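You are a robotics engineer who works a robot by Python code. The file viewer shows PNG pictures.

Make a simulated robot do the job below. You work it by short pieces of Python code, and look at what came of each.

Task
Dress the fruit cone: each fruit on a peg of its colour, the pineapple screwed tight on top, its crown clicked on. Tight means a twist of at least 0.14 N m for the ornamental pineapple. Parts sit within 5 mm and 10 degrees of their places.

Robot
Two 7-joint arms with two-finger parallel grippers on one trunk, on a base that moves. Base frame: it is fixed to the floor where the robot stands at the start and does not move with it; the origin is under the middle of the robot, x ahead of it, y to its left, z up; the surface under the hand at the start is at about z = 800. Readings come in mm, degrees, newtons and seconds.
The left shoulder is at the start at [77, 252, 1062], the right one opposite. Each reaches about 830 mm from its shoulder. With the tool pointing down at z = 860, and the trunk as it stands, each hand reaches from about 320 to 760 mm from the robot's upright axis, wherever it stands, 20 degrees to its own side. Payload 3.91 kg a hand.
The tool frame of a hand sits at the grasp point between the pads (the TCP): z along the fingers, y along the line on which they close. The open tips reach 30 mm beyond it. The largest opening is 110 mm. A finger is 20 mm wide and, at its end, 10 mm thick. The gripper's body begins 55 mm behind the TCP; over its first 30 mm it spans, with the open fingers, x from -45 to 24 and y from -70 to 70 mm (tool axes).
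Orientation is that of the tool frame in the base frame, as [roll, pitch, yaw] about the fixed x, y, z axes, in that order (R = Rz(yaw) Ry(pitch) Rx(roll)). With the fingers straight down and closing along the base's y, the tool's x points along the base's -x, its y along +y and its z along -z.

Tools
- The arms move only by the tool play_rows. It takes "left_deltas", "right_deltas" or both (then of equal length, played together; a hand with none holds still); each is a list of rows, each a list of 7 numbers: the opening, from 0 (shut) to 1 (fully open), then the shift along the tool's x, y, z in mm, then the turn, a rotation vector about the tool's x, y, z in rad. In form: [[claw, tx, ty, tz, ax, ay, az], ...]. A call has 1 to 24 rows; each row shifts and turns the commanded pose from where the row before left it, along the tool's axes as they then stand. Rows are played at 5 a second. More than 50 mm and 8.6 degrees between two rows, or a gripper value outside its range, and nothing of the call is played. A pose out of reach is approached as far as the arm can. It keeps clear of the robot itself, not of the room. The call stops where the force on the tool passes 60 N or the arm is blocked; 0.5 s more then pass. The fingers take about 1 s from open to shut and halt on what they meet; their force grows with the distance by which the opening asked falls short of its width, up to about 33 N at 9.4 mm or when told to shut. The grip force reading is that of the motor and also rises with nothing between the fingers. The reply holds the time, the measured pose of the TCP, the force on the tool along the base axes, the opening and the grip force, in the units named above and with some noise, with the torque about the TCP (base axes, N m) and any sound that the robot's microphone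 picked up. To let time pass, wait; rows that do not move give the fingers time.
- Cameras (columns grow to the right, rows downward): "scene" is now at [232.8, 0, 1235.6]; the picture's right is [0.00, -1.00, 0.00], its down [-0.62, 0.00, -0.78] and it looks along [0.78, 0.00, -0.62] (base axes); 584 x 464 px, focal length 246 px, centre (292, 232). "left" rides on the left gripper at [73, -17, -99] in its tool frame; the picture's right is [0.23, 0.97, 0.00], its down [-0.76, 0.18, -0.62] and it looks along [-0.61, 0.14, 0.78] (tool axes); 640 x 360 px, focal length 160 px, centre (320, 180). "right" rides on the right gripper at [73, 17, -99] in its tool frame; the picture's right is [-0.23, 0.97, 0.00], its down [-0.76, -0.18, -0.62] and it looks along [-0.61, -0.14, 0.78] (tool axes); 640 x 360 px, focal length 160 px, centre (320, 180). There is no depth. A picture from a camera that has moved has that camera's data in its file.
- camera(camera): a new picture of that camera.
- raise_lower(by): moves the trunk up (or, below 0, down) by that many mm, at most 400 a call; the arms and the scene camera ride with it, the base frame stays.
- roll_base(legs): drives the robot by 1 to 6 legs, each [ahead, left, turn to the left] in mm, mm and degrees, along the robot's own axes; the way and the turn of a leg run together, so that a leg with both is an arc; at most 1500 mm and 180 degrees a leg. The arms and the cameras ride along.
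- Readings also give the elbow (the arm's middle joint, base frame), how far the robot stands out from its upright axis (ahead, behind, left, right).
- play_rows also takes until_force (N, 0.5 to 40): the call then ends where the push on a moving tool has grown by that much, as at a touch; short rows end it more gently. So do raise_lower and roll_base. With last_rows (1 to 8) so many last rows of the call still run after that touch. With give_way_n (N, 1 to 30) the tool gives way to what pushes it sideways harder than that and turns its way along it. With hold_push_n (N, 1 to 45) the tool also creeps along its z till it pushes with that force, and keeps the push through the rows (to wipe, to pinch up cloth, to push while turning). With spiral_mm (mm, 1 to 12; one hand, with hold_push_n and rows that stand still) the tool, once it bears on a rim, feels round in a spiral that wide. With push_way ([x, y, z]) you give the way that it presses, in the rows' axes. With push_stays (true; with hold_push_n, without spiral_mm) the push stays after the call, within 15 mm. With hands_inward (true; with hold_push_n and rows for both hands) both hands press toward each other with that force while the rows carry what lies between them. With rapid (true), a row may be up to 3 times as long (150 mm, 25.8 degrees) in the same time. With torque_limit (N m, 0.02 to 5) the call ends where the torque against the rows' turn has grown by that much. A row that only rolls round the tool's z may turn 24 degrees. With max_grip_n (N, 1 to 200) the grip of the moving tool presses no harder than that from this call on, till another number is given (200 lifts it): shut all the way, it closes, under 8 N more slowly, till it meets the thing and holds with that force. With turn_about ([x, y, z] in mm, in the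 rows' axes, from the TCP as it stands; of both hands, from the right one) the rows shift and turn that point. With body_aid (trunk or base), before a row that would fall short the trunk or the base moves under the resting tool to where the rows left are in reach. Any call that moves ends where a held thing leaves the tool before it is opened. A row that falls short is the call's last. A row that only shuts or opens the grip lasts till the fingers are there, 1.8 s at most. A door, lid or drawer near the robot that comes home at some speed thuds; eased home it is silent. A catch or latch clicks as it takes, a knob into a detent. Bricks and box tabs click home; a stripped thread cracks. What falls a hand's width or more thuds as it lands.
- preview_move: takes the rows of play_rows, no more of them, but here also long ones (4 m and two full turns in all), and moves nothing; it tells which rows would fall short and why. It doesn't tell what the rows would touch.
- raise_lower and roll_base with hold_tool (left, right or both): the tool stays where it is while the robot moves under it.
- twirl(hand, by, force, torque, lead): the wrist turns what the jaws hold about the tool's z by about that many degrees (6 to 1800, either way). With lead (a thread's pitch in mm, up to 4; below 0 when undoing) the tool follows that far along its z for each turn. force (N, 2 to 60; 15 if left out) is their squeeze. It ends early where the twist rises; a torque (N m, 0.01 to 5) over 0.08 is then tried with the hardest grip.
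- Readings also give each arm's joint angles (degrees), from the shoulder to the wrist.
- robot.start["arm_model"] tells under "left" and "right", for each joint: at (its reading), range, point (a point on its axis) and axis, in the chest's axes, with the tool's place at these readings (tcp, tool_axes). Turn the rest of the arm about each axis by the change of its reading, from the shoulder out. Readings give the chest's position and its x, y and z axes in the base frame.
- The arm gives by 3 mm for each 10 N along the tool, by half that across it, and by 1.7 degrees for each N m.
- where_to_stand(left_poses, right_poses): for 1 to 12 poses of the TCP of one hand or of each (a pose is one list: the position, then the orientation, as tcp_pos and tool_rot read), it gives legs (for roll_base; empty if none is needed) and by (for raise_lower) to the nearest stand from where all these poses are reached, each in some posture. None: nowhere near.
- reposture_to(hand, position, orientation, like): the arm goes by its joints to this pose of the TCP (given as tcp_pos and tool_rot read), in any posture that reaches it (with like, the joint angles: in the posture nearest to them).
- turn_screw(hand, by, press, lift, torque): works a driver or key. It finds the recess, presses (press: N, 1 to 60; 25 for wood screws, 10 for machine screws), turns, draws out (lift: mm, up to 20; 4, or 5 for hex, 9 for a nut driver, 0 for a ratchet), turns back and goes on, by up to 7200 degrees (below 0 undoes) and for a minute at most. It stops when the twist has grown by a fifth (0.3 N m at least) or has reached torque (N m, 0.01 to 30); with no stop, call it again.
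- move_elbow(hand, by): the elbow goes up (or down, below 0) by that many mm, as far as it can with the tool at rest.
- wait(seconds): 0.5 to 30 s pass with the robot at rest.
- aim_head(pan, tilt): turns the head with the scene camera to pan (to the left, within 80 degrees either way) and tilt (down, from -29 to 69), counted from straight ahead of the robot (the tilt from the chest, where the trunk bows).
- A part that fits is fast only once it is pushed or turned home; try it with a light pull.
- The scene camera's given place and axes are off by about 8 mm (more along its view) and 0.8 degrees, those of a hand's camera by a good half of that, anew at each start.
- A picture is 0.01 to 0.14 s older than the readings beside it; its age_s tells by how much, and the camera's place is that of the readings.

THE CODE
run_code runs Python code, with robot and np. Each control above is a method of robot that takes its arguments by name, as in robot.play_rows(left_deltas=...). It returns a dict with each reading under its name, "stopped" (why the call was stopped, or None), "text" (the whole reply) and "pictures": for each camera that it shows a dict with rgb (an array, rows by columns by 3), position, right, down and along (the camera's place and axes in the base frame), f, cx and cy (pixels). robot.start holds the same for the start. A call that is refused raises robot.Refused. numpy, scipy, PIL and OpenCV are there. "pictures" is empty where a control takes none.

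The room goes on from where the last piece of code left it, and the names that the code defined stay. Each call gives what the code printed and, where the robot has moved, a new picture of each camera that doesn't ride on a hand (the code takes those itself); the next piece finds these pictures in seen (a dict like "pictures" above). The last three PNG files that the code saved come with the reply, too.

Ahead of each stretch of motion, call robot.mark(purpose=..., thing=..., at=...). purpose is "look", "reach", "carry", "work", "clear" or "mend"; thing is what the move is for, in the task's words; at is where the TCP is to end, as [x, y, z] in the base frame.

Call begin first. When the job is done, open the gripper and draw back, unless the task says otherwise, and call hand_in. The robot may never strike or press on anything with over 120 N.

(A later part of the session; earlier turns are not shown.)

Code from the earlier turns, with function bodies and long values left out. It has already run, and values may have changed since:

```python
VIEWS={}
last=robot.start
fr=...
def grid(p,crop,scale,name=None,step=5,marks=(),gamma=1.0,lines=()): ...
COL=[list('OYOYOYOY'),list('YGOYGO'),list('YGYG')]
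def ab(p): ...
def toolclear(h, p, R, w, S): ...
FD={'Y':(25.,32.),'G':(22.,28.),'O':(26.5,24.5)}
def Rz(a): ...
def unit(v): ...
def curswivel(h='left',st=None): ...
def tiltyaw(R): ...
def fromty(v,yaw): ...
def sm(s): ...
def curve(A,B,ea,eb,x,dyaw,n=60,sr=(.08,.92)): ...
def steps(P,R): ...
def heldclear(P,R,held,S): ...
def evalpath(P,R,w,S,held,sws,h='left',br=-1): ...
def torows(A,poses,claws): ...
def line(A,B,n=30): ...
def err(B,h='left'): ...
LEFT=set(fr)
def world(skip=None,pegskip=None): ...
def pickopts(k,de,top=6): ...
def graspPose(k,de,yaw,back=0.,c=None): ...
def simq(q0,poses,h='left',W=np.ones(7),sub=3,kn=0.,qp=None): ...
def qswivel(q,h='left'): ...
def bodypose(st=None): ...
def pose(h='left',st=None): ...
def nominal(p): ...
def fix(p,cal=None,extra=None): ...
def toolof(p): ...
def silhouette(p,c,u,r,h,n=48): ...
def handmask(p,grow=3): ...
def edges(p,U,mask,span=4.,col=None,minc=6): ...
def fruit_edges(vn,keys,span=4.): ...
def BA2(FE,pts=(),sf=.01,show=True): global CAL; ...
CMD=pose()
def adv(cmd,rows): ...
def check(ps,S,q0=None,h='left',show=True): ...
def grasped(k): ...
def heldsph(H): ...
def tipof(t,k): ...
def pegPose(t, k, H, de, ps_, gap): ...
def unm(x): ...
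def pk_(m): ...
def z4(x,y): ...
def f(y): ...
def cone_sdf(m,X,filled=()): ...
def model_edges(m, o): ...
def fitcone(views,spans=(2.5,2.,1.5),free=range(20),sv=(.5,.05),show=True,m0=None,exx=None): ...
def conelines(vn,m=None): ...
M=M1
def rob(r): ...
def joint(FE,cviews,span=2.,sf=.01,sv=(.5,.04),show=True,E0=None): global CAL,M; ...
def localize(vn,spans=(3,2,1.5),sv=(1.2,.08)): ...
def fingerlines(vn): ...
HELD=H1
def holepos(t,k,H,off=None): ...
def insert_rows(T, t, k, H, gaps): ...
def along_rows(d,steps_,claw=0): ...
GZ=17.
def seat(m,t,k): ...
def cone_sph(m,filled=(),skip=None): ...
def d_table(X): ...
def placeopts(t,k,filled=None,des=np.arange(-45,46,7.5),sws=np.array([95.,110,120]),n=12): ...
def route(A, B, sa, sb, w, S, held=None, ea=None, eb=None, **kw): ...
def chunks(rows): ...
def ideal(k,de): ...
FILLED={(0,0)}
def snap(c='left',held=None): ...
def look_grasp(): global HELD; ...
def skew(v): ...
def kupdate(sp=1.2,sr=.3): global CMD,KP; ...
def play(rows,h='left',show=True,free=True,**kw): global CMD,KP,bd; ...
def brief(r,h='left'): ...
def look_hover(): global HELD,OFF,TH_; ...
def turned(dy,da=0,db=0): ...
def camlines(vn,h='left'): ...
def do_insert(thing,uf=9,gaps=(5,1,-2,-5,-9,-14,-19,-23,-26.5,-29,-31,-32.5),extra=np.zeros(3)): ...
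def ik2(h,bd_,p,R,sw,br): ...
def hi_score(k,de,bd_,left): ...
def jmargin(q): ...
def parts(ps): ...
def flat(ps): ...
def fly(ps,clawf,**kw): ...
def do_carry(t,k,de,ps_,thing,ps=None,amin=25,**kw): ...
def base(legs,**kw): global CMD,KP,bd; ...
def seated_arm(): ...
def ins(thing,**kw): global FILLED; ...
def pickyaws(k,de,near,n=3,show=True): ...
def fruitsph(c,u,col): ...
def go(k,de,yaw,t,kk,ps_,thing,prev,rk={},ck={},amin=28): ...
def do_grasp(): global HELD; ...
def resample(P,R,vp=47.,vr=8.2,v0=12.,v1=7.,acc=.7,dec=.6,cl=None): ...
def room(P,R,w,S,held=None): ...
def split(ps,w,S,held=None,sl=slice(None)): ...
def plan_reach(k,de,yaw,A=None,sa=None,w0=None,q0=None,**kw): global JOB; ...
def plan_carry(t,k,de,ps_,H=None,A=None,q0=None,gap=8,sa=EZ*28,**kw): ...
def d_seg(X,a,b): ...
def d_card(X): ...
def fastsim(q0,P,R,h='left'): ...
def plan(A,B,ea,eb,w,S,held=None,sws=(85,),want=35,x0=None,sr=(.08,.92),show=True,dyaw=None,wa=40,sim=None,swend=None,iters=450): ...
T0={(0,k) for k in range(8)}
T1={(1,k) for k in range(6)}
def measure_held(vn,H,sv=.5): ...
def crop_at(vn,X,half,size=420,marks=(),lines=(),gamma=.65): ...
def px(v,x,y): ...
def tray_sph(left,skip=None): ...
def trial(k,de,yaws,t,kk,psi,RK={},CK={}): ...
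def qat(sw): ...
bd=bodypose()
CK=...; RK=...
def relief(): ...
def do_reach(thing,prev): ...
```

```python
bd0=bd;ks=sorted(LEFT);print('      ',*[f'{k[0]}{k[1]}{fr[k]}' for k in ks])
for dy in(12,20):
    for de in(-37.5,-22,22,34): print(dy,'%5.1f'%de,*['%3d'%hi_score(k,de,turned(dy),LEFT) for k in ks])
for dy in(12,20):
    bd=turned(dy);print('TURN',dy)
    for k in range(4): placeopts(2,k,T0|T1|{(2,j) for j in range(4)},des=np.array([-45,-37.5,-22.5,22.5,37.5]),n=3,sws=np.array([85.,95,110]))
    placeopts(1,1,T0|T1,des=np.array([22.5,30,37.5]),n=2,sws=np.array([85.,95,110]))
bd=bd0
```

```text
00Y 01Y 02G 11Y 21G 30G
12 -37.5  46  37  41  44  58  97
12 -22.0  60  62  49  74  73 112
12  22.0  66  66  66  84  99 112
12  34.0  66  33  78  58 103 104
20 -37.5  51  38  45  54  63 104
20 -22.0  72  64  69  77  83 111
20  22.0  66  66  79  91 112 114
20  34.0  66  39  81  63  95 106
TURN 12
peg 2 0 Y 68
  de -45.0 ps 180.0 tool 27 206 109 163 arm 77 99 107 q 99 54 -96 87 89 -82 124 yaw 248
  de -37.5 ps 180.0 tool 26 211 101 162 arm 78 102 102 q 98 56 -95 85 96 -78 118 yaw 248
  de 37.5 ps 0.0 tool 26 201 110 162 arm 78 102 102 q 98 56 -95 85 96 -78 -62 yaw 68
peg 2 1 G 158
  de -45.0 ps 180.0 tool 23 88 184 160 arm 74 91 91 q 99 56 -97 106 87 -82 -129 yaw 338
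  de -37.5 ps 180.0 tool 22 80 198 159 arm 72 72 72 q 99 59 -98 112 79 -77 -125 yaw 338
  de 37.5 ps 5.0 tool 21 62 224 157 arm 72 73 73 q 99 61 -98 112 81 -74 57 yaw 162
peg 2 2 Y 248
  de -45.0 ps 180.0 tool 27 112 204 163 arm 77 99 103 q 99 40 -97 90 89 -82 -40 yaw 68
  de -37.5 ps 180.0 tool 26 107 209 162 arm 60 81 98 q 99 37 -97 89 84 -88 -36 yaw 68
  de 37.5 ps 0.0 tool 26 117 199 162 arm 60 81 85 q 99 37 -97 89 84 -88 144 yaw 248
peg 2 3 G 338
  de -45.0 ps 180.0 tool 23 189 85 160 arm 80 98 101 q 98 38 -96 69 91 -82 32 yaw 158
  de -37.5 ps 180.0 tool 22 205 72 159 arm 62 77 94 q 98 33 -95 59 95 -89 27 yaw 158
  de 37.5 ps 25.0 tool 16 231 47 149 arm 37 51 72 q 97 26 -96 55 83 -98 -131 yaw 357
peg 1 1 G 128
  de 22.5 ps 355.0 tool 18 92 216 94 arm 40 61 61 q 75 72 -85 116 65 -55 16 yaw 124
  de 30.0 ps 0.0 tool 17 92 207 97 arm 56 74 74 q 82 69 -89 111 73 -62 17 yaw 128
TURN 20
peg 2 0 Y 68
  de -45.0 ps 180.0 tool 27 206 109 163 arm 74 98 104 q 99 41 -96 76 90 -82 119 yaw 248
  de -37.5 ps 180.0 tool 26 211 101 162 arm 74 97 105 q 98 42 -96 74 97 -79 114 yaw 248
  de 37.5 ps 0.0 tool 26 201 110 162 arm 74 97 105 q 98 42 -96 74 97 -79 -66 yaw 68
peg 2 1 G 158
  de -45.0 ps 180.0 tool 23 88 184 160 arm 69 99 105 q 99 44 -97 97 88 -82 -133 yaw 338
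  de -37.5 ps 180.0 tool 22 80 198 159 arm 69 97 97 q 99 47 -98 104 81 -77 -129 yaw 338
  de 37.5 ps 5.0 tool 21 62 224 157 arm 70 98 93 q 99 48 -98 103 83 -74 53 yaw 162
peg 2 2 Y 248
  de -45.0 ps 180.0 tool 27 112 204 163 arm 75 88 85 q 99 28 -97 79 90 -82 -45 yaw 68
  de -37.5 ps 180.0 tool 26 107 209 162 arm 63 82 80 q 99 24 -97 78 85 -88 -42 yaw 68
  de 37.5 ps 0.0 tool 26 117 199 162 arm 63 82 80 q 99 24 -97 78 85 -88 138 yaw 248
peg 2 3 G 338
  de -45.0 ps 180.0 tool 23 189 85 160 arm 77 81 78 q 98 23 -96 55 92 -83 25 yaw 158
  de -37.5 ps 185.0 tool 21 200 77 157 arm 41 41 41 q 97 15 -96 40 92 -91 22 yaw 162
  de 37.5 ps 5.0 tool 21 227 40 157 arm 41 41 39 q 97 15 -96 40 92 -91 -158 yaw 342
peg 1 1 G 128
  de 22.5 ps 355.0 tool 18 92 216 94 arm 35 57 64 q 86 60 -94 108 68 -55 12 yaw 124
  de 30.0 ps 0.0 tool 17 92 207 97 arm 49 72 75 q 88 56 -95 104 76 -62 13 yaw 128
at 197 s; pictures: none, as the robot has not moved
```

```python
import inspect
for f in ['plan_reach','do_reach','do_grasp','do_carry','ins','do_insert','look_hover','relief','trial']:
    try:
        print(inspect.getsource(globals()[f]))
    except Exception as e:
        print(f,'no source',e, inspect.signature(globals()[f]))
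```

```text
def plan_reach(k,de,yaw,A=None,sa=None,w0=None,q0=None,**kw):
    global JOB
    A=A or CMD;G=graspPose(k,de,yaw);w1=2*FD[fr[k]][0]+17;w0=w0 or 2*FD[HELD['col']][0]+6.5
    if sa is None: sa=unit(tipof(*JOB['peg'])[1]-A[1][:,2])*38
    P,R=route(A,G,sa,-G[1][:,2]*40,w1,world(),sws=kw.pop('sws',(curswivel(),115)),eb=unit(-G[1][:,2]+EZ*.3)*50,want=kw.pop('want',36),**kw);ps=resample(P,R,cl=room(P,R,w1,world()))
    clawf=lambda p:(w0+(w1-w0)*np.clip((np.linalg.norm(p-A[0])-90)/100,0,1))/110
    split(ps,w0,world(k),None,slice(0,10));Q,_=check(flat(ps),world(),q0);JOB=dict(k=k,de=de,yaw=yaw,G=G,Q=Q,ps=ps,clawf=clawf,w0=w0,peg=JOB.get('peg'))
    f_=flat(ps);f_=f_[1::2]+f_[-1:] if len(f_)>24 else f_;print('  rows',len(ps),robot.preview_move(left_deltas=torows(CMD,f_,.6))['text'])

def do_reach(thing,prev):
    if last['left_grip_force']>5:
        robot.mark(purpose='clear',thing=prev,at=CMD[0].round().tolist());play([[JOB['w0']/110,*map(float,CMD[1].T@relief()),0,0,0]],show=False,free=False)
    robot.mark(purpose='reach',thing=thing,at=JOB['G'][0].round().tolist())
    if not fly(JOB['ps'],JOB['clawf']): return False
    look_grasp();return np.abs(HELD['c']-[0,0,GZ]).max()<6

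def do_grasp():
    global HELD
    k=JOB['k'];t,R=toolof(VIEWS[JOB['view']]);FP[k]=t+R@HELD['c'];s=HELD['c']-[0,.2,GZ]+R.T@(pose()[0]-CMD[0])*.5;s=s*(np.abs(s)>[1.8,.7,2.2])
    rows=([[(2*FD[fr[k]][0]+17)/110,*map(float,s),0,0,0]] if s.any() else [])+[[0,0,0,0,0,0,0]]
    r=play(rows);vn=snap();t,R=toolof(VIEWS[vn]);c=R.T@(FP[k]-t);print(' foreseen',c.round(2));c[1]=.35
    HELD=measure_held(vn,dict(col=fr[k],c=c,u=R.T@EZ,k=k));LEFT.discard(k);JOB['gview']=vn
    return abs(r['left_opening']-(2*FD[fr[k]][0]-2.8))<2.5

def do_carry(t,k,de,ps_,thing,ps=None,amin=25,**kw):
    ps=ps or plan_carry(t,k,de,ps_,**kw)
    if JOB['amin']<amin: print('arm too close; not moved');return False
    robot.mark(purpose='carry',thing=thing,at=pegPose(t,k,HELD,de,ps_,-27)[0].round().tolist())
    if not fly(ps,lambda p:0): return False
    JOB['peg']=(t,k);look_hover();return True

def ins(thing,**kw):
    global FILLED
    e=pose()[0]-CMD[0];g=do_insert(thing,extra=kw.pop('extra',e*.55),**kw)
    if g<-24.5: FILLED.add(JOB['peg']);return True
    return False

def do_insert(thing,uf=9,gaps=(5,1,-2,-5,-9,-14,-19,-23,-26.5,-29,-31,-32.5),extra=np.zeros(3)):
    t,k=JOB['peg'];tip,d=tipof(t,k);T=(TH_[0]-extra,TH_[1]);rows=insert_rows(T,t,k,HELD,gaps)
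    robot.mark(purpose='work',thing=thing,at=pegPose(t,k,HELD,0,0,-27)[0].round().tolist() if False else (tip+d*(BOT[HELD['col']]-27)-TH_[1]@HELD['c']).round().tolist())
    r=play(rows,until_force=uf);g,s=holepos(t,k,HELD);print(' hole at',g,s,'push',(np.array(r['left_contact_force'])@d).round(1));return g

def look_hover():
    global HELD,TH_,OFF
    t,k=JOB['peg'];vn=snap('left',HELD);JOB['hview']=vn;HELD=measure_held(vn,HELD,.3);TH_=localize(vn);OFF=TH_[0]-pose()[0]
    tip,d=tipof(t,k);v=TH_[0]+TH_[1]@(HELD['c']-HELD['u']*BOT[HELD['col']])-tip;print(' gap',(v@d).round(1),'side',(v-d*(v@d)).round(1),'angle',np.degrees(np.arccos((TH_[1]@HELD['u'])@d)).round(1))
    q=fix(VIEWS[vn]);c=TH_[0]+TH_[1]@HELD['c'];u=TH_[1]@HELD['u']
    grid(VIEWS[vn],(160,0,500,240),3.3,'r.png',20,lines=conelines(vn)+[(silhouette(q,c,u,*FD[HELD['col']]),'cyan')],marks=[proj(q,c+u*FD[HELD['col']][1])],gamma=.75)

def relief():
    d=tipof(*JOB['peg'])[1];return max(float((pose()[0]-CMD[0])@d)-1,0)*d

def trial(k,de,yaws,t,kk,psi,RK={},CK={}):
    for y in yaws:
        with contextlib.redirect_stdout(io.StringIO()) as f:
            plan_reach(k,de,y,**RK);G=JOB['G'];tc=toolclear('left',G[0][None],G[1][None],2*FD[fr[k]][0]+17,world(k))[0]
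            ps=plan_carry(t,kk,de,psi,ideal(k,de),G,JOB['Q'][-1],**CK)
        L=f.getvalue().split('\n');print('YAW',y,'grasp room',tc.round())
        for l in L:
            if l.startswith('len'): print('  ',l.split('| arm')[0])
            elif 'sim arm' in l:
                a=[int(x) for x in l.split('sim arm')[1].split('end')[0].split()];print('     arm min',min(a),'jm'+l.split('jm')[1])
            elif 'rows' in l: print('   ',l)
at 197 s; pictures: none, as the robot has not moved
```

```python
print(RK, CK, JOB['peg'], HELD['col'], LEFT, FILLED)
RK=dict(ea=[0,-3,50],want=36,x0=[20,0,130,40,0,100,0,0,0],A=(CMD[0]+relief(),CMD[1]))
plan_reach((0,0),22,180,**RK)
G=JOB['G'];ps=plan_carry(1,0,22,10,ideal((0,0),22),G,JOB['Q'][-1],sb=tipof(1,0)[1]*6,want=36)
```

```text
{'ea': array([ 0., -3., 50.]), 'want': 36, 'x0': array([ 20.,   0., 130.,  40.,   0., 100.,   0.,   0.,   0.]), 'A': (array([ 787.97, -362.2 ,  938.5 ]), array([[ 0.2 ,  0.96,  0.18],
       [ 0.96, -0.22,  0.14],
       [ 0.18,  0.15, -0.97]]))} {'sb': array([1.56, 3.94, 4.24]), 'want': 36} (1, 3) Y {(0, 1), (2, 1), (0, 2), (0, 0), (1, 1), (3, 0)} {(0, 1), (0, 7), (1, 2), (0, 4), (0, 0), (1, 5), (0, 3), (1, 4), (0, 6), (0, 2), (0, 5), (1, 3)}
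Traceback (most recent call last):
  File "code44", line 9, in route
    P,R=plan(A1,B1,ea,eb,w,S,held,sr=(.02,.98),**kw);a=line(A,A1,12);b=line(B1,B,12)
        ~~~~^^^^^^^^^^^^^^^^^^^^^^^^^^^^^^^^^^^^^^^^
  File "code77", line 12, in plan
    if sim is None: return _plan(A,B,ea,eb,w,S,held,sws,'left',-1,want,x0,sr,show,dyaw,wa)
                           ~~~~~^^^^^^^^^^^^^^^^^^^^^^^^^^^^^^^^^^^^^^^^^^^^^^^^^^^^^^^^^^
  File "code24", line 14, in plan
    x=min(starts,key=cost);c=cost(x);rng=np.random.default_rng(0);sg=25.
  File "code24", line 12, in cost
    return np.sqrt(dp**2+(dr*4)**2).sum()+pen.sum()*.5+.002*(x**2).sum()/3
                                                             ~^^~
TypeError: unsupported operand type(s) for ** or pow(): 'list' and 'int'
at 197 s; pictures: none, as the robot has not moved
```

```python
RK=dict(ea=np.array([0,-3,50.]),want=36,x0=np.array([20,0,130,40,0,100,0,0,0.]),A=(CMD[0]+relief(),CMD[1]))
plan_reach((0,0),22,180,**RK)
G=JOB['G'];ps=plan_carry(1,0,22,10,ideal((0,0),22),G,JOB['Q'][-1],sb=tipof(1,0)[1]*6,want=36)
```

```text
len 662 turn 109 cost 839 | tool 13 28 28 31 48 40 39 49 57 46 35 37 40 37 15 | arm 95 103 109 112 112 110 105 101 90 71 66 61 64 65 65 | self 85 reach 208 jm 7 q6 84 ztop 1022
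  things 3 8 21 27 31 46 47 37 48 60 | card 99 88 85 79 67 54 48 44 45 48 | wall 232
 sim arm 88 96 99 97 98 106 90 80 74 70 68 end 68 self 105 jm [ 72  12  11  15  67  22 145] err 0.0 sw 95 92 90 96 106 119 132 138 q 85 131 -135 123 76 -56 27
  rows 22 every row is in reach
len 505 turn 108 cost 670 | tool 27 42 46 39 41 58 70 78 87 73 53 55 45 30 12 | arm 66 65 59 54 50 54 61 72 87 98 94 91 90 89 85 | self 79 reach 116 jm 7 q6 76 ztop 979
  things 125 124 95 74 69 63 50 45 37 31 | card 93 99 99 99 99 99 99 99 99 99 | wall 69 | held 78 85 84 62 51 59 39 27 15 6
 sim arm 68 68 64 75 91 113 107 102 92 end 95 self 109 jm [70 11 15 15 47 40 97] err 0.0 sw 131 118 110 104 101 103 q 97 78 -104 81 117 -71 -74
  rows 18 seated arm 95 tool [ 20. 236.  86.  95.] q 95 76 -105 83 117 -66 -72
at 197 s; pictures: scene
```

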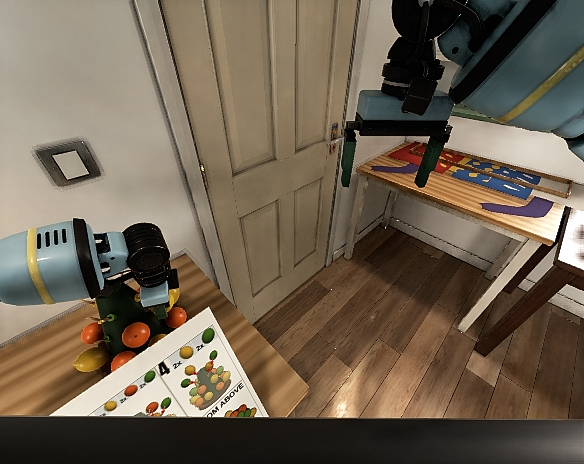

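```python
ok=do_reach('lemon','lemon');print(ok)
```

```text
t 202.9 p [463.2  78.1 852.2] e -0.6 0.0 0.7 | 0.13 0.03 -0.07 F [-0.5, 0.6, -0.1] open 66.0 sw 141 q 82 129 -135 123 77 -54 28 |  
 foreseen [-0.91  0.08 17.25]
 held 71 med 0.07 c [-1.43  0.21 16.86] moved [-0.53  0.13 -0.39]
True
at 203 s; pictures: scene, l.png
```

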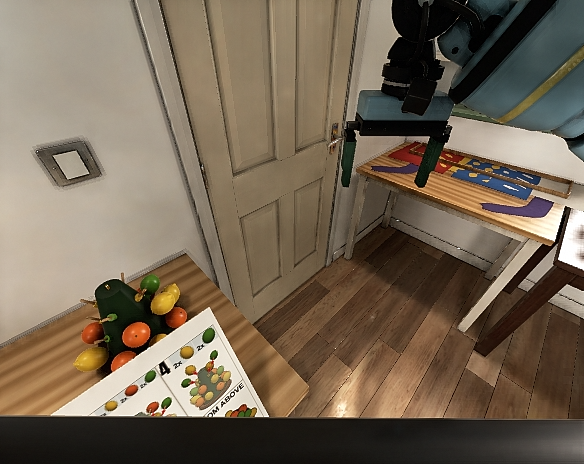

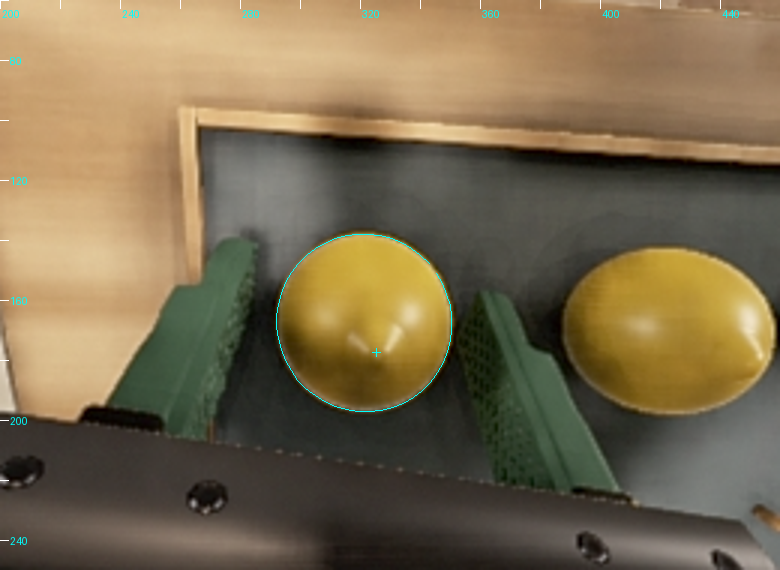

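```python
ok=do_grasp();print(ok)
if ok: print(do_carry(1,0,22,10,'lemon',sb=tipof(1,0)[1]*6,want=36))
```

```text
t 203.9 p [464.1  77.8 852.2] e 0.5 -0.3 0.4 | 0.11 -0.01 -0.15 F [0.9, -0.2, -0.7] open 46.9 sw 141 q 82 129 -135 123 77 -54 28 |  {'left_mean force': [-0.08, -0.17, 0.13]}
 foreseen [-0.69  0.49 17.14]
 held 47 med 0.07 c [-0.88  0.07 17.05] moved [-0.2  -0.28 -0.09]
True
len 504 turn 108 cost 670 | tool 27 42 46 39 42 58 71 78 87 73 53 55 45 30 12 | arm 66 65 59 54 50 55 62 72 87 97 94 91 90 88 85 | self 79 reach 116 jm 7 q6 76 ztop 978
  things 125 124 96 74 69 64 50 45 38 31 | card 93 99 99 99 99 99 99 99 99 99 | wall 69 | held 78 85 84 62 51 58 39 27 15 6
 sim arm 68 68 65 77 93 115 108 101 92 end 95 self 110 jm [73 13 15 15 47 40 98] err 0.0 sw 134 120 111 104 101 102 q 94 78 -101 81 116 -71 -73
  rows 18 seated arm 94 tool [ 21. 236.  86.  95.] q 92 76 -102 83 116 -67 -71
t 208.1 p [ 864.7 -178.1  962.7] e 0.0 -0.9 -0.6 | -0.1 0.06 0.26 F [-0.3, 0.3, -1.1] open 46.9 sw 101 q 90 78 -96 81 115 -72 -73 |  
 held 40 med 0.06 c [-0.81  0.11 17.09] moved [0.08 0.04 0.03]
 localize L63 44 med 0.28 shift [ 0.02  0.02 -0.1  -0.   -0.01 -0.01]
 gap 6.8 side [ 0.3 -0.2  0.1] angle 0.2
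True
at 208 s; pictures: scene, r.png
```

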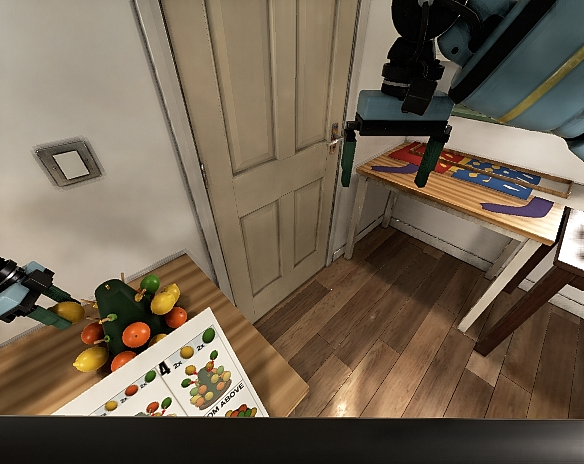

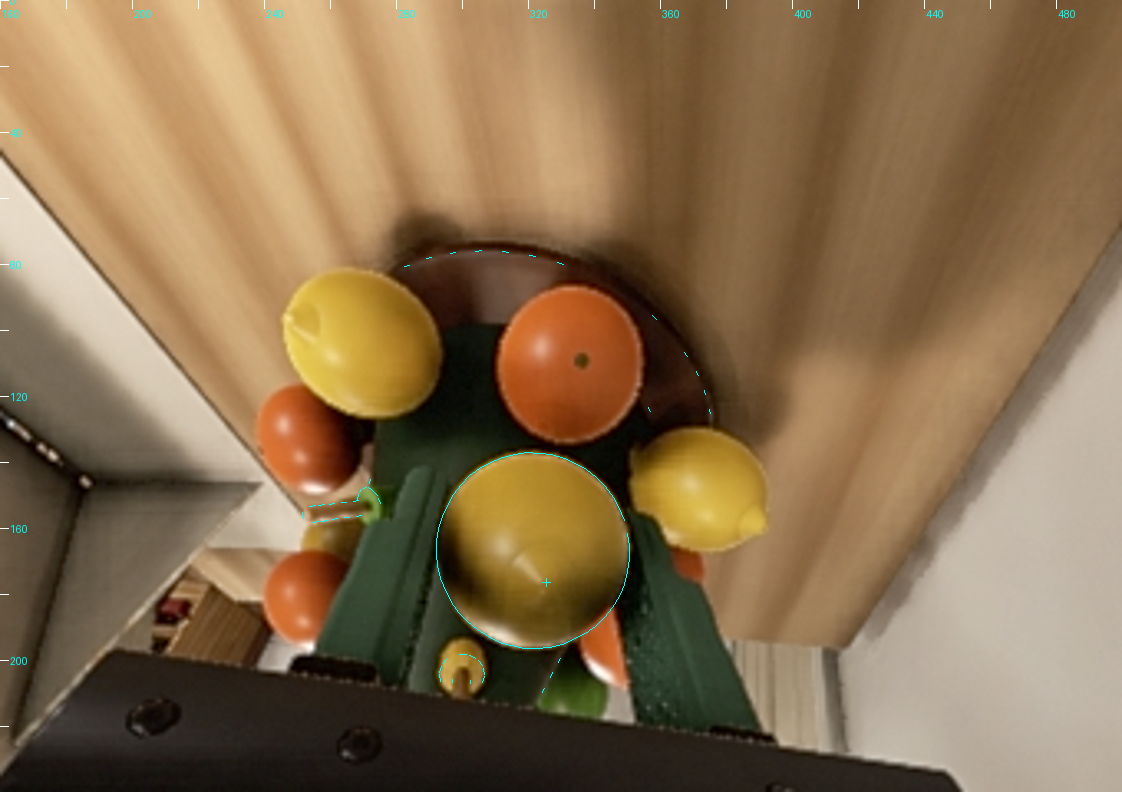

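```python
print(ins('lemon'))
```

```text
t 211.2 p [ 856.4 -199.8  938.8] e 0.0 0.0 0.0 | -0.08 -0.04 0.29 F [-1.0, 1.2, -0.2] open 46.9 sw 103 q 88 76 -96 83 114 -68 -71 | stopped in row 12 (left hand): the force on the tool changed by as much as  
 hole at -26.6 [ 0.7  0.  -0.3] push 0.4
True
at 211 s; pictures: scene
```

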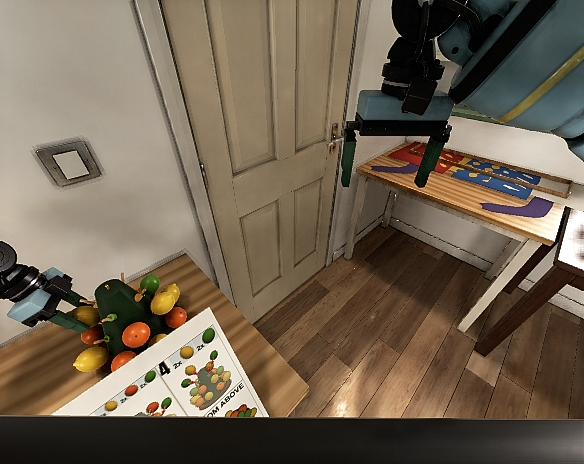

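```python
print(last['robot x, y, heading'], last['right_tcp_pos'], last['right_elbow'] if 'right_elbow' in last else [k for k in last if 'elbow' in k], [ (k,last[k]) for k in last if 'stands' in k or 'out' in k])
bd_now=bd
d=tipof(1,0)[1];sa=unit(d-CMD[1][:,2])*60
A1=(CMD[0]+sa,CMD[1]);o=np.r_[last['robot x, y, heading'][:2],0]
w0=2*FD['Y'][0]+6.5
P,R=line(CMD,A1,8);print(toolclear('left',P,R,w0,cone_sph(M,FILLED,(1,0))).round()[:,0])
for dy in range(0,21,4):
    H=Rz(np.array(np.radians(dy)));p=o+H@(A1[0]-o);R=H@A1[1];pr=o+H@(np.array(last['right_tcp_pos'])-o)
    print(dy,p.round(),toolclear('left',p[None],R[None],w0,world()).round()[0],'right',pr.round(),ab(pr))
for dy in (12,16,20):
    bd=turned(dy);print('turn',dy);pickyaws((0,2),30,[160,130]);pickyaws((0,1),37.5,[160,100]);pickyaws((0,1),22.5,[160,100])
bd=bd_now
```

```text
[237.4, -367.2, -34.7] [538.1, -746.4, 1271.5] [278.8, -852.4, 1328.4] [("left joints allow a turn about the tool's z of", [100.0, -240.0]), ('stands out', [516.0, 280.0, 651.0, 452.0])]
[21. 24. 28. 33. 39. 40. 42. 43.]
0 [ 871. -169.  988.] [ 26. 250.  66. 144.] right [ 538. -746. 1272.] [ 395.97 -830.59 1271.5 ]
4 [ 855. -126.  988.] [ 37. 243.  77. 144.] right [ 564. -725. 1272.] [ 425.19 -813.64 1271.5 ]
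8 [837. -83. 988.] [ 75. 232.  92. 144.] right [ 588. -701. 1272.] [ 453.16 -794.69 1271.5 ]
12 [816. -42. 988.] [118. 219. 110. 144.] right [ 610. -676. 1272.] [ 479.74 -773.84 1271.5 ]
16 [791.  -2. 988.] [161. 204. 132. 144.] right [ 631. -649. 1272.] [ 504.79 -751.19 1271.5 ]
20 [765.  35. 988.] [132. 185. 156. 144.] right [ 650. -621. 1272.] [ 528.21 -726.84 1271.5 ]
turn 12
   (0, 2) yaw 157.5 tool 17 197 377 7 arm 71 sw 150.0 q 69 112 -123 99 85 -55 -11
   (0, 2) yaw 165.0 tool 17 211 370 7 arm 71 sw 160.0 q 50 108 -113 96 98 -48 -11
   (0, 2) yaw 172.5 tool 18 226 364 7 arm 73 sw 160.0 q 52 107 -114 93 105 -49 -11
   (0, 1) yaw 135.0 tool 10 57 396 11 arm 71 sw 150.0 q 46 103 -103 119 63 -65 8
   (0, 1) yaw 90.0 tool 17 37 470 11 arm 37 sw 160.0 q 65 106 -132 131 18 -71 -4
   (0, 1) yaw 127.5 tool 10 43 412 11 arm 62 sw 150.0 q 51 103 -108 122 56 -67 7
   (0, 1) yaw 135.0 tool 16 90 421 12 arm 66 sw 150.0 q 59 113 -116 122 60 -50 1
   (0, 1) yaw 142.5 tool 15 98 416 12 arm 72 sw 150.0 q 58 113 -115 120 65 -50 3
   (0, 1) yaw 172.5 tool 16 139 392 12 arm 72 sw 140.0 q 75 116 -123 112 83 -56 10
turn 16
   (0, 2) yaw 157.5 tool 17 197 377 7 arm 82 sw 150.0 q 57 106 -111 99 86 -55 -10
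   (0, 2) yaw 165.0 tool 17 211 370 7 arm 83 sw 150.0 q 57 106 -111 96 93 -56 -9
   (0, 2) yaw 172.5 tool 18 226 364 7 arm 85 sw 150.0 q 59 105 -112 93 99 -57 -8
   (0, 1) yaw 135.0 tool 10 57 396 11 arm 73 sw 140.0 q 59 100 -108 118 63 -73 4
   (0, 1) yaw 90.0 tool 17 37 470 11 arm 38 sw 150.0 q 72 104 -133 131 21 -75 -11
   (0, 1) yaw 127.5 tool 10 43 412 11 arm 64 sw 140.0 q 63 101 -113 121 56 -74 2
   (0, 1) yaw 135.0 tool 16 90 421 12 arm 68 sw 140.0 q 68 111 -117 121 60 -58 -3
   (0, 1) yaw 142.5 tool 15 98 416 12 arm 73 sw 140.0 q 67 110 -116 119 66 -58 0
   (0, 1) yaw 172.5 tool 16 139 392 12 arm 83 sw 140.0 q 67 110 -114 112 85 -56 11
turn 20
   (0, 2) yaw 157.5 tool 17 197 377 7 arm 94 sw 140.0 q 67 104 -113 98 83 -63 -10
   (0, 2) yaw 165.0 tool 17 211 370 7 arm 95 sw 140.0 q 68 103 -114 95 88 -64 -8
   (0, 2) yaw 172.5 tool 18 226 364 7 arm 96 sw 140.0 q 70 103 -115 92 93 -64 -6
   (0, 1) yaw 135.0 tool 10 57 396 11 arm 73 sw 140.0 q 13 97 -62 117 66 -72 5
   (0, 1) yaw 90.0 tool 17 37 470 11 arm 40 sw 150.0 q 38 98 -98 131 24 -74 -8
   (0, 1) yaw 127.5 tool 10 43 412 11 arm 65 sw 140.0 q 18 97 -68 120 59 -73 3
   (0, 1) yaw 135.0 tool 16 90 421 12 arm 70 sw 130.0 q 81 108 -122 120 61 -66 -7
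   (0, 1) yaw 142.5 tool 15 98 416 12 arm 76 sw 130.0 q 80 108 -121 119 65 -65 -3
   (0, 1) yaw 172.5 tool 16 139 392 12 arm 84 sw 130.0 q 80 108 -119 111 82 -64 11
at 211 s; pictures: none, as the robot has not moved
```

```python
def turned_now(dy):
    o=np.r_[last['robot x, y, heading'][:2],0];H=Rz(np.array(np.radians(dy)));return (lambda T:(o+H@(T[0]-o),H@T[1]))
JOBs=dict(JOB)
q1=simq(last['left_joint angles'],resample(*line(CMD,A1)))[-1]
T=turned_now(16);bd=T(bd_now);A2=T(A1)
try:
    for yaw in (150,165):
        plan_reach((0,2),30,yaw,A=A2,sa=unit(np.array([-.5,.8,.1]))*3,q0=q1,sws=(105,135))
        G=JOB['G'];ps=plan_carry(1,1,30,0,ideal((0,2),30),G,JOB['Q'][-1])
finally:
    bd=bd_now;JOB=JOBs
```

```text
len 441 turn 74 cost 538 | tool 132 144 128 107 81 63 62 64 45 42 37 46 32 24 17 | arm 140 147 154 161 156 152 151 149 150 152 156 160 164 167 170 | self 119 reach 116 jm 23 q6 72 ztop 989
  things 150 131 100 70 63 69 46 43 37 36 | card 99 99 99 99 99 99 99 99 99 99 | wall 138
 sim arm 137 156 151 152 161 169 173 177 end 177 self 127 jm [77 30 23 34 49 36 99] err 0.0 sw 101 107 117 131 139 q 77 110 -124 102 75 -62 -13
  rows 15 every row is in reach
len 584 turn 49 cost 622 | tool 27 39 35 36 38 46 74 57 42 43 37 52 65 39 12 | arm 178 178 171 160 145 127 109 93 77 66 67 71 80 84 81 | self 111 reach 205 jm 11 q6 64 ztop 977
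  things 109 115 127 151 121 85 64 45 33 26 | card 55 42 41 36 45 59 73 83 90 94 | wall 218 | held 107 110 110 103 111 78 57 31 15 6
 sim arm 179 178 147 112 84 71 77 83 79 end 79 self 122 jm [ 80  27  26  19  80  35 154] err 0.0 sw 133 116 106 100 95 94 q 88 68 -93 113 76 -64 15
  rows 17 seated arm 75 tool [ 17. 113. 207.  97.] q 87 62 -94 107 74 -62 15
len 442 turn 85 cost 564 | tool 132 144 128 107 82 62 60 68 45 38 40 37 37 26 17 | arm 140 147 154 162 158 154 153 152 152 155 162 171 179 186 189 | self 121 reach 116 jm 22 q6 72 ztop 989
  things 150 131 100 72 62 65 55 42 45 33 | card 99 99 99 99 99 99 99 99 99 99 | wall 138
 sim arm 137 158 153 153 161 181 190 190 end 182 self 128 jm [77 32 23 38 49 35 99] err 0.0 sw 99 102 109 118 131 140 q 77 109 -124 96 87 -63 -9
  rows 16 every row is in reach
len 585 turn 57 cost 637 | tool 27 36 34 36 41 38 58 68 48 45 35 51 66 39 12 | arm 193 193 186 175 160 141 121 100 81 69 68 71 80 84 81 | self 113 reach 181 jm 12 q6 64 ztop 976
  things 105 112 126 149 122 85 63 45 33 26 | card 60 43 45 35 45 59 73 83 90 94 | wall 218 | held 103 106 109 103 111 78 57 31 16 6
 sim arm 195 192 158 116 86 73 78 82 78 end 78 self 122 jm [ 81  28  26  20  76  35 157] err 0.0 sw 133 117 107 100 94 94 q 87 68 -92 113 76 -65 15
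  rows 17 seated arm 74 tool [ 17. 113. 207.  97.] q 86 62 -92 107 74 -62 15
at 211 s; pictures: scene
```

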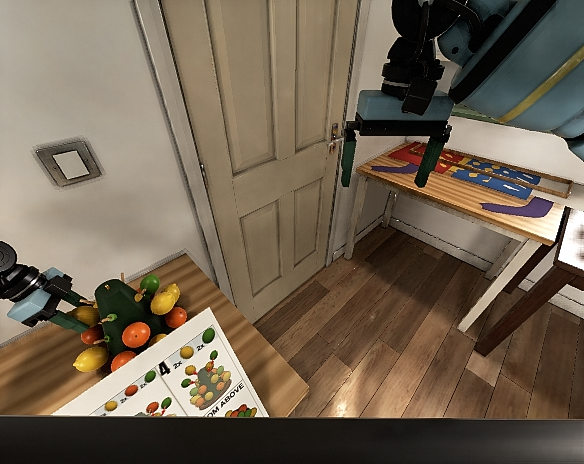

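```python
robot.mark(purpose='clear',thing='lemon',at=A1[0].round().tolist())
v=CMD[1].T@sa
rows=[[w0/110,0,0,0,0,0,0]]+[[w0/110,*map(float,v*f),0,0,0] for f in (.2,.4,.4)]
r=play(rows)
if not r['stopped']:
    robot.mark(purpose='reach',thing='lime',at=graspPose((0,2),30,155)[0].round().tolist())
    base([[0,0,16]]);bd0=bd
    plan_reach((0,2),30,155,sa=unit(np.array([-.5,.8,.1]))*3,sws=(105,135))
```

```text
t 212.7 p [ 868.7 -169.9  988.5] e -1.9 -0.7 0.1 | -0.09 0.0 -0.05 F [-0.5, 0.0, 0.8] open 56.1 sw 98 q 91 80 -93 81 114 -76 -73 |  
t 214.2 p [791.9  -6.5 989.5] e 0.0 0.0 0.0 | 0.0 0.0 0.0 F [0.8, -0.1, 0.4] open 56.1 sw 98 q 91 80 -93 81 114 -76 -73 |  
[237.7, -364.1, -19.0] [232.9, -365.4, 1250.5] [  0.02  11.09 -18.91]
len 444 turn 78 cost 549 | tool 132 144 131 110 84 64 62 66 45 40 36 42 34 24 17 | arm 140 147 154 161 156 152 151 150 150 153 158 163 169 172 175 | self 119 reach 118 jm 22 q6 72 ztop 990
  things 153 133 100 71 64 71 46 42 34 40 | card 99 99 99 99 99 99 99 99 99 99 | wall 139
 sim arm 137 156 152 153 163 175 178 182 end 182 self 127 jm [78 31 23 36 49 37 99] err 0.0 sw 101 108 118 132 141 q 76 110 -123 100 80 -61 -12
  rows 15 every row is in reach
at 214 s; pictures: scene
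```

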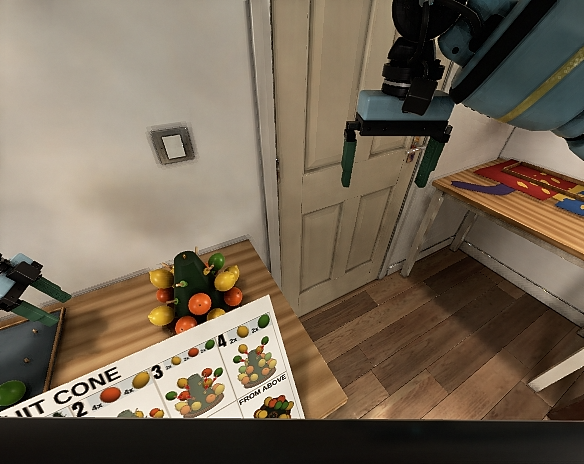

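```python
print(last['left_grip_force']);ok=do_reach('lime','lemon');print(ok)
```

```text
0.1
t 217.5 p [435.1 253.2 845.6] e -1.0 0.6 -0.2 | -0.3 0.03 -0.0 F [-0.4, 0.0, 0.4] open 62.1 sw 141 q 75 110 -123 99 80 -61 -12 |  
 foreseen [-1.18 -0.17 15.89]
 held 72 med 0.11 c [-2.23 -0.75 15.06] moved [-1.04 -0.58 -0.82]
True
at 218 s; pictures: scene, l.png
```

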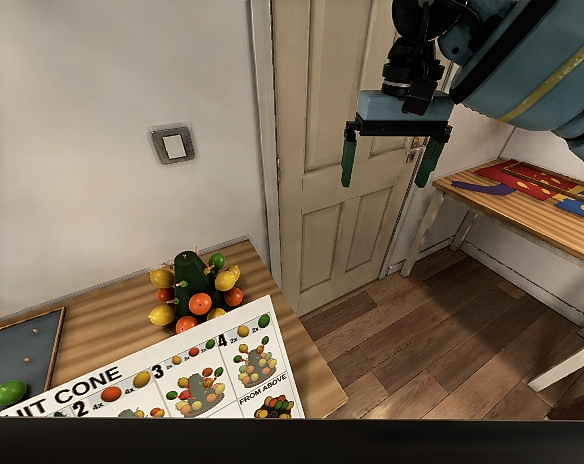

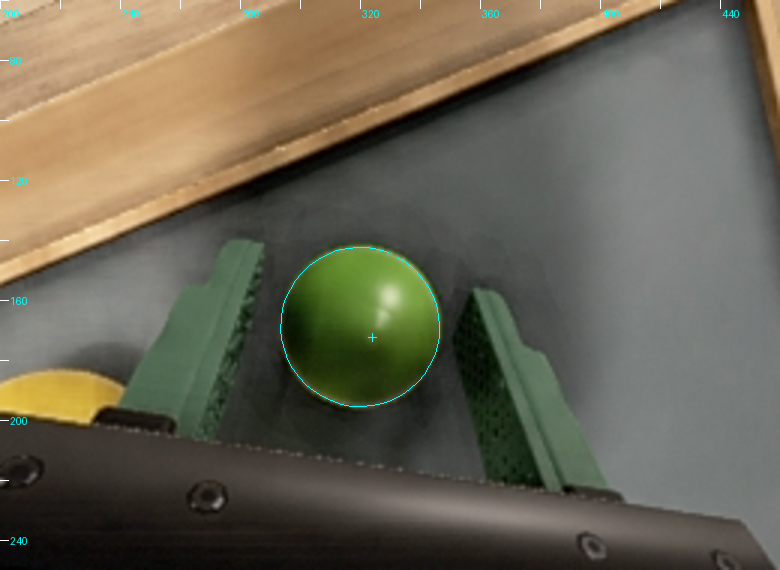

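```python
ok=do_grasp();print(ok)
if ok: print(do_carry(1,1,30,0,'lime'))
```

```text
t 218.7 p [436.7 251.3 844.6] e -0.1 0.1 -0.0 | -0.17 -0.0 -0.12 F [-0.7, 0.1, -0.2] open 43.2 sw 141 q 75 109 -123 100 80 -61 -12 |  
 foreseen [ 0.35  0.62 15.55]
 held 47 med 0.09 c [ 0.44  0.12 15.43] moved [ 0.09 -0.23 -0.12]
True
len 585 turn 52 cost 628 | tool 27 37 35 35 40 40 63 62 44 44 37 53 66 39 12 | arm 182 182 176 166 153 134 114 95 77 66 68 72 81 84 81 | self 111 reach 196 jm 11 q6 63 ztop 975
  things 106 113 126 150 120 84 62 44 31 25 | card 57 42 44 36 46 60 74 84 91 95 | wall 217 | held 106 109 110 103 112 79 57 31 15 6
 sim arm 182 182 150 111 84 72 77 81 77 end 77 self 122 jm [ 82  27  27  19  79  37 156] err 0.0 sw 135 118 108 100 94 94 q 86 68 -91 113 76 -64 14
  rows 17 seated arm 74 tool [ 16. 114. 206.  96.] q 84 63 -91 107 74 -62 14
t 222.5 p [ 754.9 -199.6  959.8] e 1.2 -0.5 -0.5 | 0.14 -0.01 -0.0 F [1.0, -0.8, 0.1] open 43.2 sw 93 q 84 67 -88 112 75 -65 14 |  
 held 44 med 0.07 c [ 0.5   0.14 15.37] moved [ 0.05  0.02 -0.06]
 localize L66 16 med 0.23 shift [-0.25  0.33 -0.19  0.01  0.01  0.  ]
 gap 7.2 side [ 0.3  0.5 -0.2] angle 0.1
True
at 223 s; pictures: scene, r.png
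```

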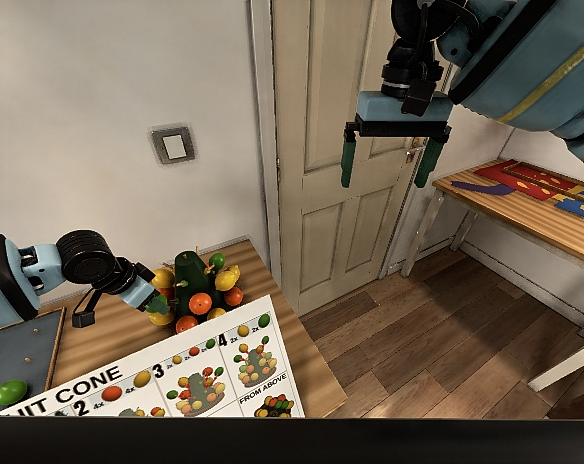

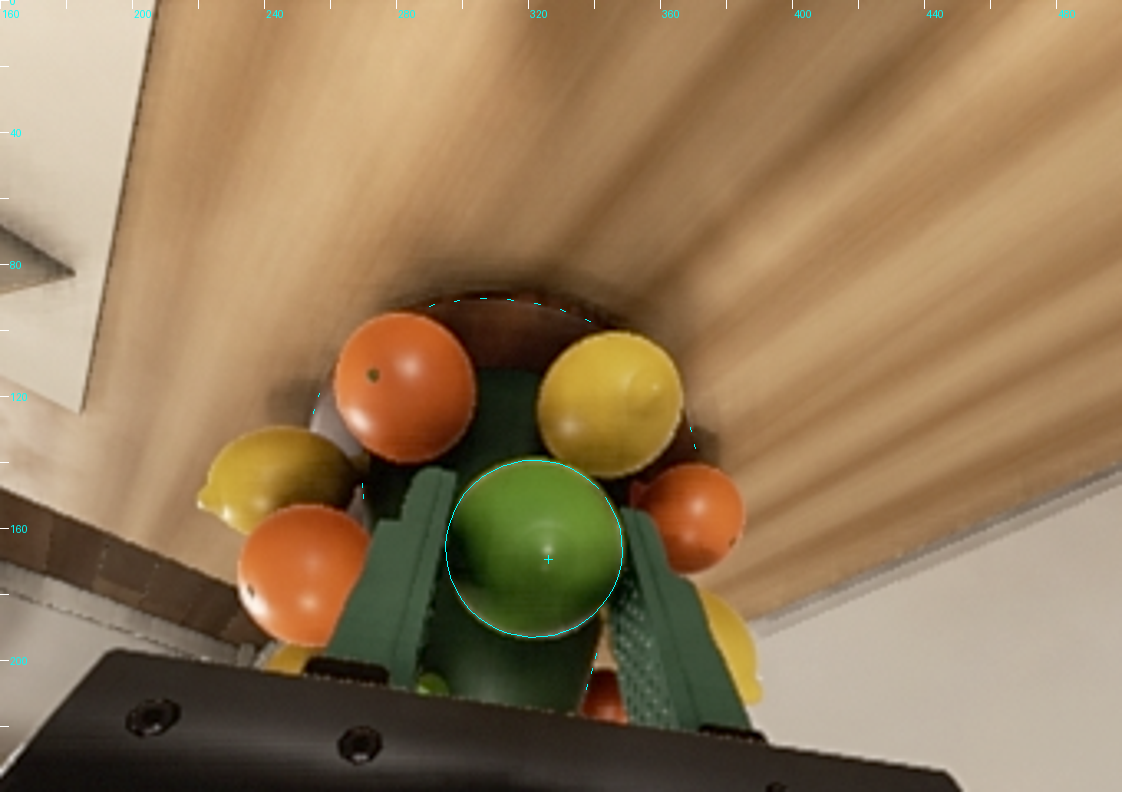

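```python
def fruitlines(vn,filled=None):
    q=fix(VIEWS[vn]);return [(silhouette(q,*seat(M,t,k),*FD[COL[t][k]]),'cyan') for t,k in (filled or VIEWS[vn]['filled'])]
grid(VIEWS['L66'],(200,70,420,230),5,'a.png',20,lines=fruitlines('L66',[(0,0),(0,1),(0,2),(0,3),(1,2),(1,0),(0,7)]),gamma=.75);
grid(VIEWS['L63'],(200,60,420,220),5,'b.png',20,lines=fruitlines('L63',[(0,0),(0,1),(0,2),(0,3),(1,2),(1,5),(0,7)]),gamma=.75);
```

```text
at 223 s; pictures: a.png, b.png
```

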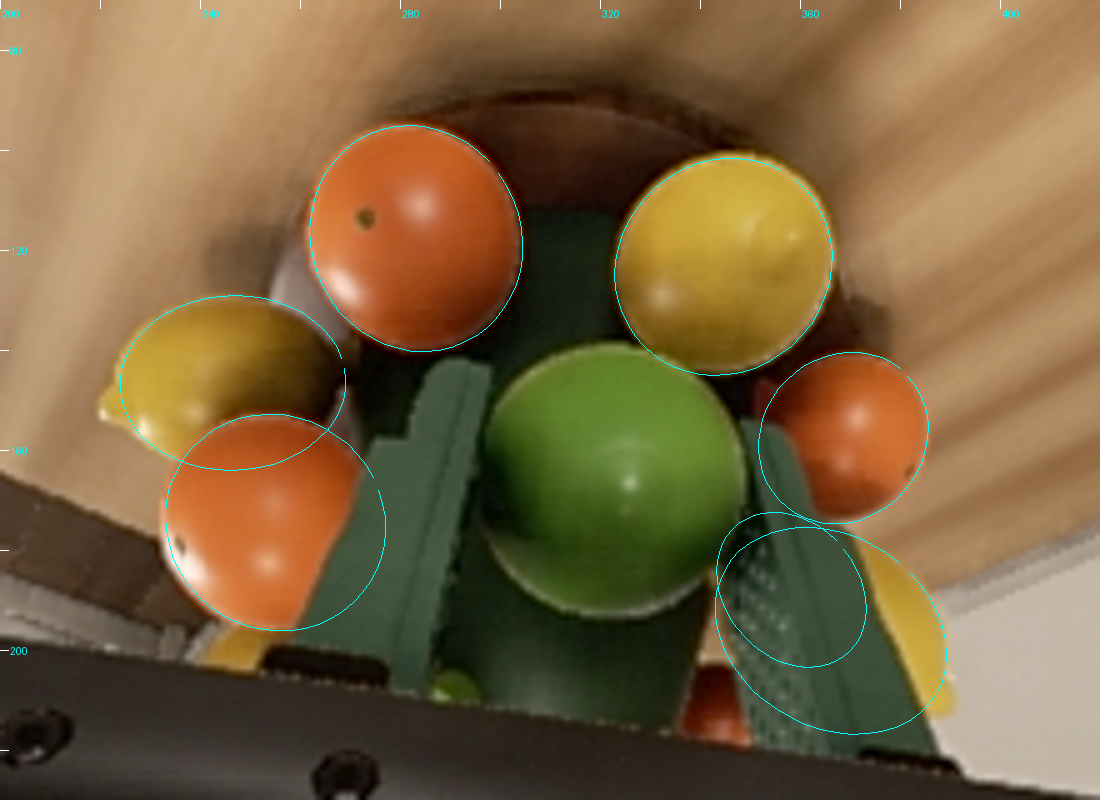

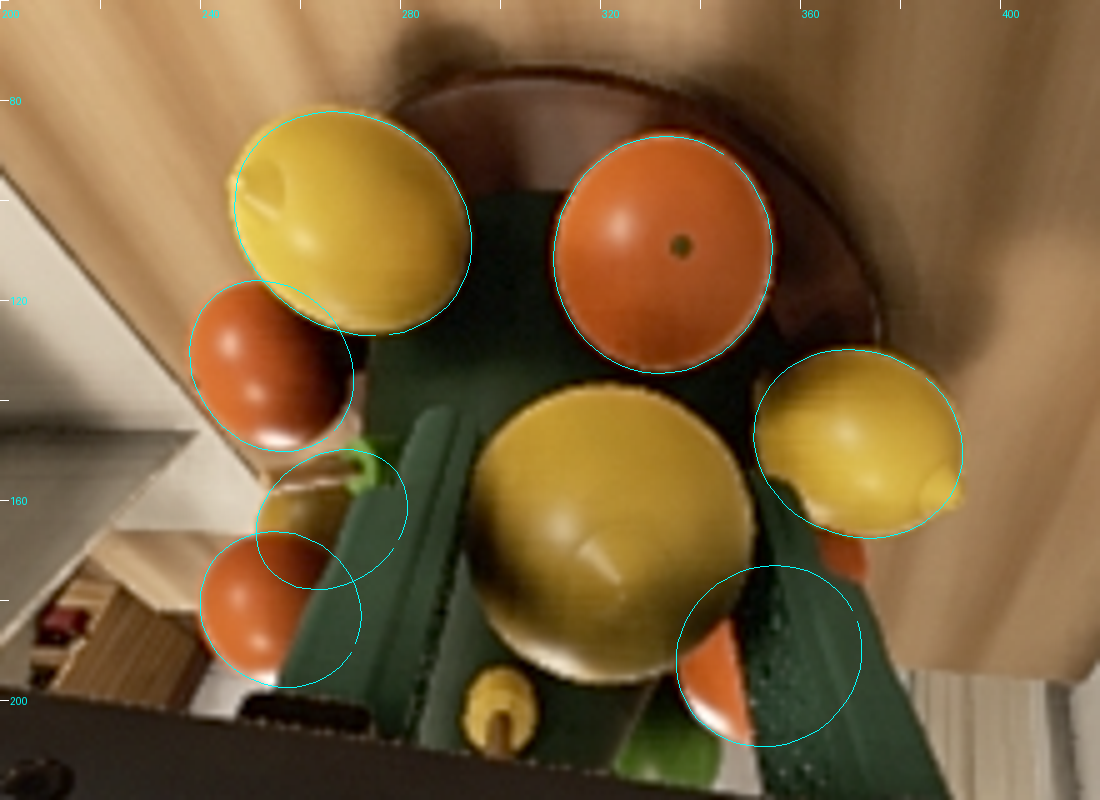

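```python
print(ins('lime'))
```

```text
t 225.6 p [ 769.7 -219.6  935.3] e 0.0 0.0 0.0 | 0.09 -0.13 -0.08 F [-0.1, 1.3, 3.1] open 43.2 sw 93 q 84 62 -90 107 74 -63 14 | stopped in row 12 (left hand): the force on the tool changed by as much as  
 hole at -27.7 [-0.1 -0.1  0. ] push 3.0
True
at 226 s; pictures: scene
```

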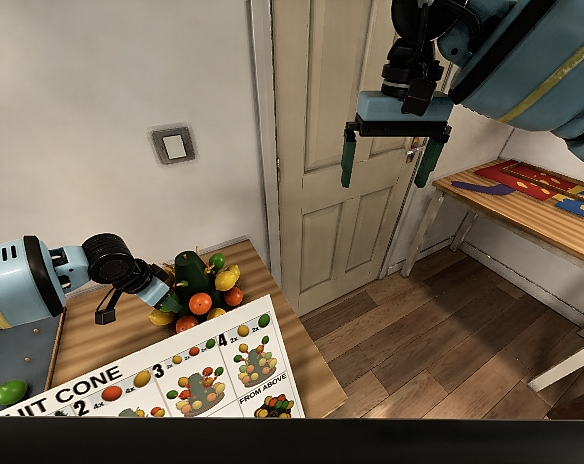

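```python
for k in range(4): placeopts(2,k,n=6)
for de in (-45,-37.5,-30):
    print('de',de)
    for f in [(0,1),(1,1)]: pickyaws(f,de,[128,68],2)
```

```text
peg 2 0 Y 68
  de -45.0 ps 180.0 tool 27 206 109 163 arm 99 108 98 q 111 45 -117 81 101 -72 120 yaw 248
  de -37.5 ps 180.0 tool 26 211 101 162 arm 101 103 94 q 111 47 -117 79 108 -69 114 yaw 248
  de -30.0 ps 180.0 tool 25 217 93 161 arm 98 100 92 q 110 49 -117 77 116 -67 107 yaw 248
  de 30.0 ps 0.0 tool 25 207 102 161 arm 98 100 92 q 110 49 -117 77 116 -67 -73 yaw 68
  de 37.5 ps 0.0 tool 26 201 110 162 arm 101 103 94 q 111 47 -117 79 108 -69 -66 yaw 68
  de 45.0 ps 0.0 tool 27 196 119 163 arm 99 108 98 q 111 45 -117 81 101 -72 -60 yaw 68
peg 2 1 G 158
  de -45.0 ps 180.0 tool 23 88 184 160 arm 100 104 93 q 115 46 -119 101 96 -70 -132 yaw 338
  de -37.5 ps 180.0 tool 22 80 198 159 arm 85 85 84 q 116 49 -121 108 88 -64 -125 yaw 338
  de -30.0 ps 180.0 tool 21 70 213 158 arm 67 67 67 q 117 52 -123 114 77 -60 -118 yaw 338
  de -22.5 ps 190.0 tool 18 68 221 153 arm 52 52 52 q 118 56 -126 119 67 -53 -104 yaw 347
  de 37.5 ps 5.0 tool 21 62 224 157 arm 86 86 80 q 117 51 -122 107 90 -62 56 yaw 162
  de 45.0 ps 0.0 tool 23 78 216 160 arm 100 104 93 q 115 46 -119 101 96 -70 48 yaw 158
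peg 2 2 Y 248
  de -45.0 ps 180.0 tool 27 112 204 163 arm 98 94 90 q 110 32 -114 84 100 -72 -43 yaw 68
  de -37.5 ps 180.0 tool 26 107 209 162 arm 82 89 85 q 109 28 -114 84 95 -77 -39 yaw 68
  de -30.0 ps 180.0 tool 25 101 214 161 arm 65 84 80 q 109 25 -113 82 91 -83 -36 yaw 68
  de 30.0 ps 0.0 tool 25 112 204 161 arm 65 84 80 q 109 25 -113 82 91 -83 144 yaw 248
  de 37.5 ps 0.0 tool 26 117 199 162 arm 82 89 85 q 109 28 -114 84 95 -77 141 yaw 248
  de 45.0 ps 0.0 tool 27 122 194 163 arm 98 94 90 q 110 32 -114 84 100 -72 137 yaw 248
peg 2 3 G 338
  de -45.0 ps 180.0 tool 23 189 85 160 arm 93 90 87 q 106 29 -113 62 104 -74 28 yaw 158
  de -37.5 ps 180.0 tool 22 205 72 159 arm 74 74 74 q 104 23 -112 50 108 -83 21 yaw 158
  de 37.5 ps 25.0 tool 16 231 47 149 arm 53 58 58 q 102 16 -111 45 96 -92 -136 yaw 357
  de 45.0 ps 10.0 tool 20 217 57 156 arm 86 86 83 q 106 26 -113 62 98 -78 -141 yaw 345
de -45
   (0, 1) yaw 82.5 tool 10 206 426 11 arm 35 sw 100.0 q 126 135 -135 79 112 -91 -133
   (0, 1) yaw 97.5 tool 15 198 459 11 arm 32 sw 110.0 q 118 135 -136 81 124 -78 -128
   (1, 1) yaw 105.0 tool 14 217 382 11 arm 38 sw 90.0 q 135 134 -134 74 115 -84 -115
   (1, 1) yaw 90.0 tool 15 225 359 11 arm 37 sw 80.0 q 146 132 -135 68 103 -98 -124
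de -37.5
   (0, 1) yaw 90.0 tool 13 204 446 11 arm 37 sw 110.0 q 115 134 -134 88 116 -75 -127
   (0, 1) yaw 82.5 tool 11 207 433 11 arm 37 sw 110.0 q 115 132 -135 87 114 -78 -131
   (1, 1) yaw 97.5 tool 16 222 375 11 arm 41 sw 90.0 q 134 133 -133 79 107 -83 -115
   (1, 1) yaw 112.5 tool 11 210 383 11 arm 40 sw 100.0 q 124 133 -133 84 117 -68 -106
de -30
   (0, 1) yaw 60.0 tool 15 181 401 11 arm 54 sw 140.0 q 83 114 -129 94 125 -58 -148
   (0, 1) yaw 45.0 tool 15 169 381 11 arm 53 sw 140.0 q 79 111 -125 95 119 -60 -154
   (1, 1) yaw 90.0 tool 16 221 363 11 arm 55 sw 140.0 q 84 109 -128 84 144 -53 -134
   (1, 1) yaw 67.5 tool 17 223 328 11 arm 69 sw 140.0 q 80 104 -124 81 137 -60 -146
at 226 s; pictures: none, as the robot has not moved
```

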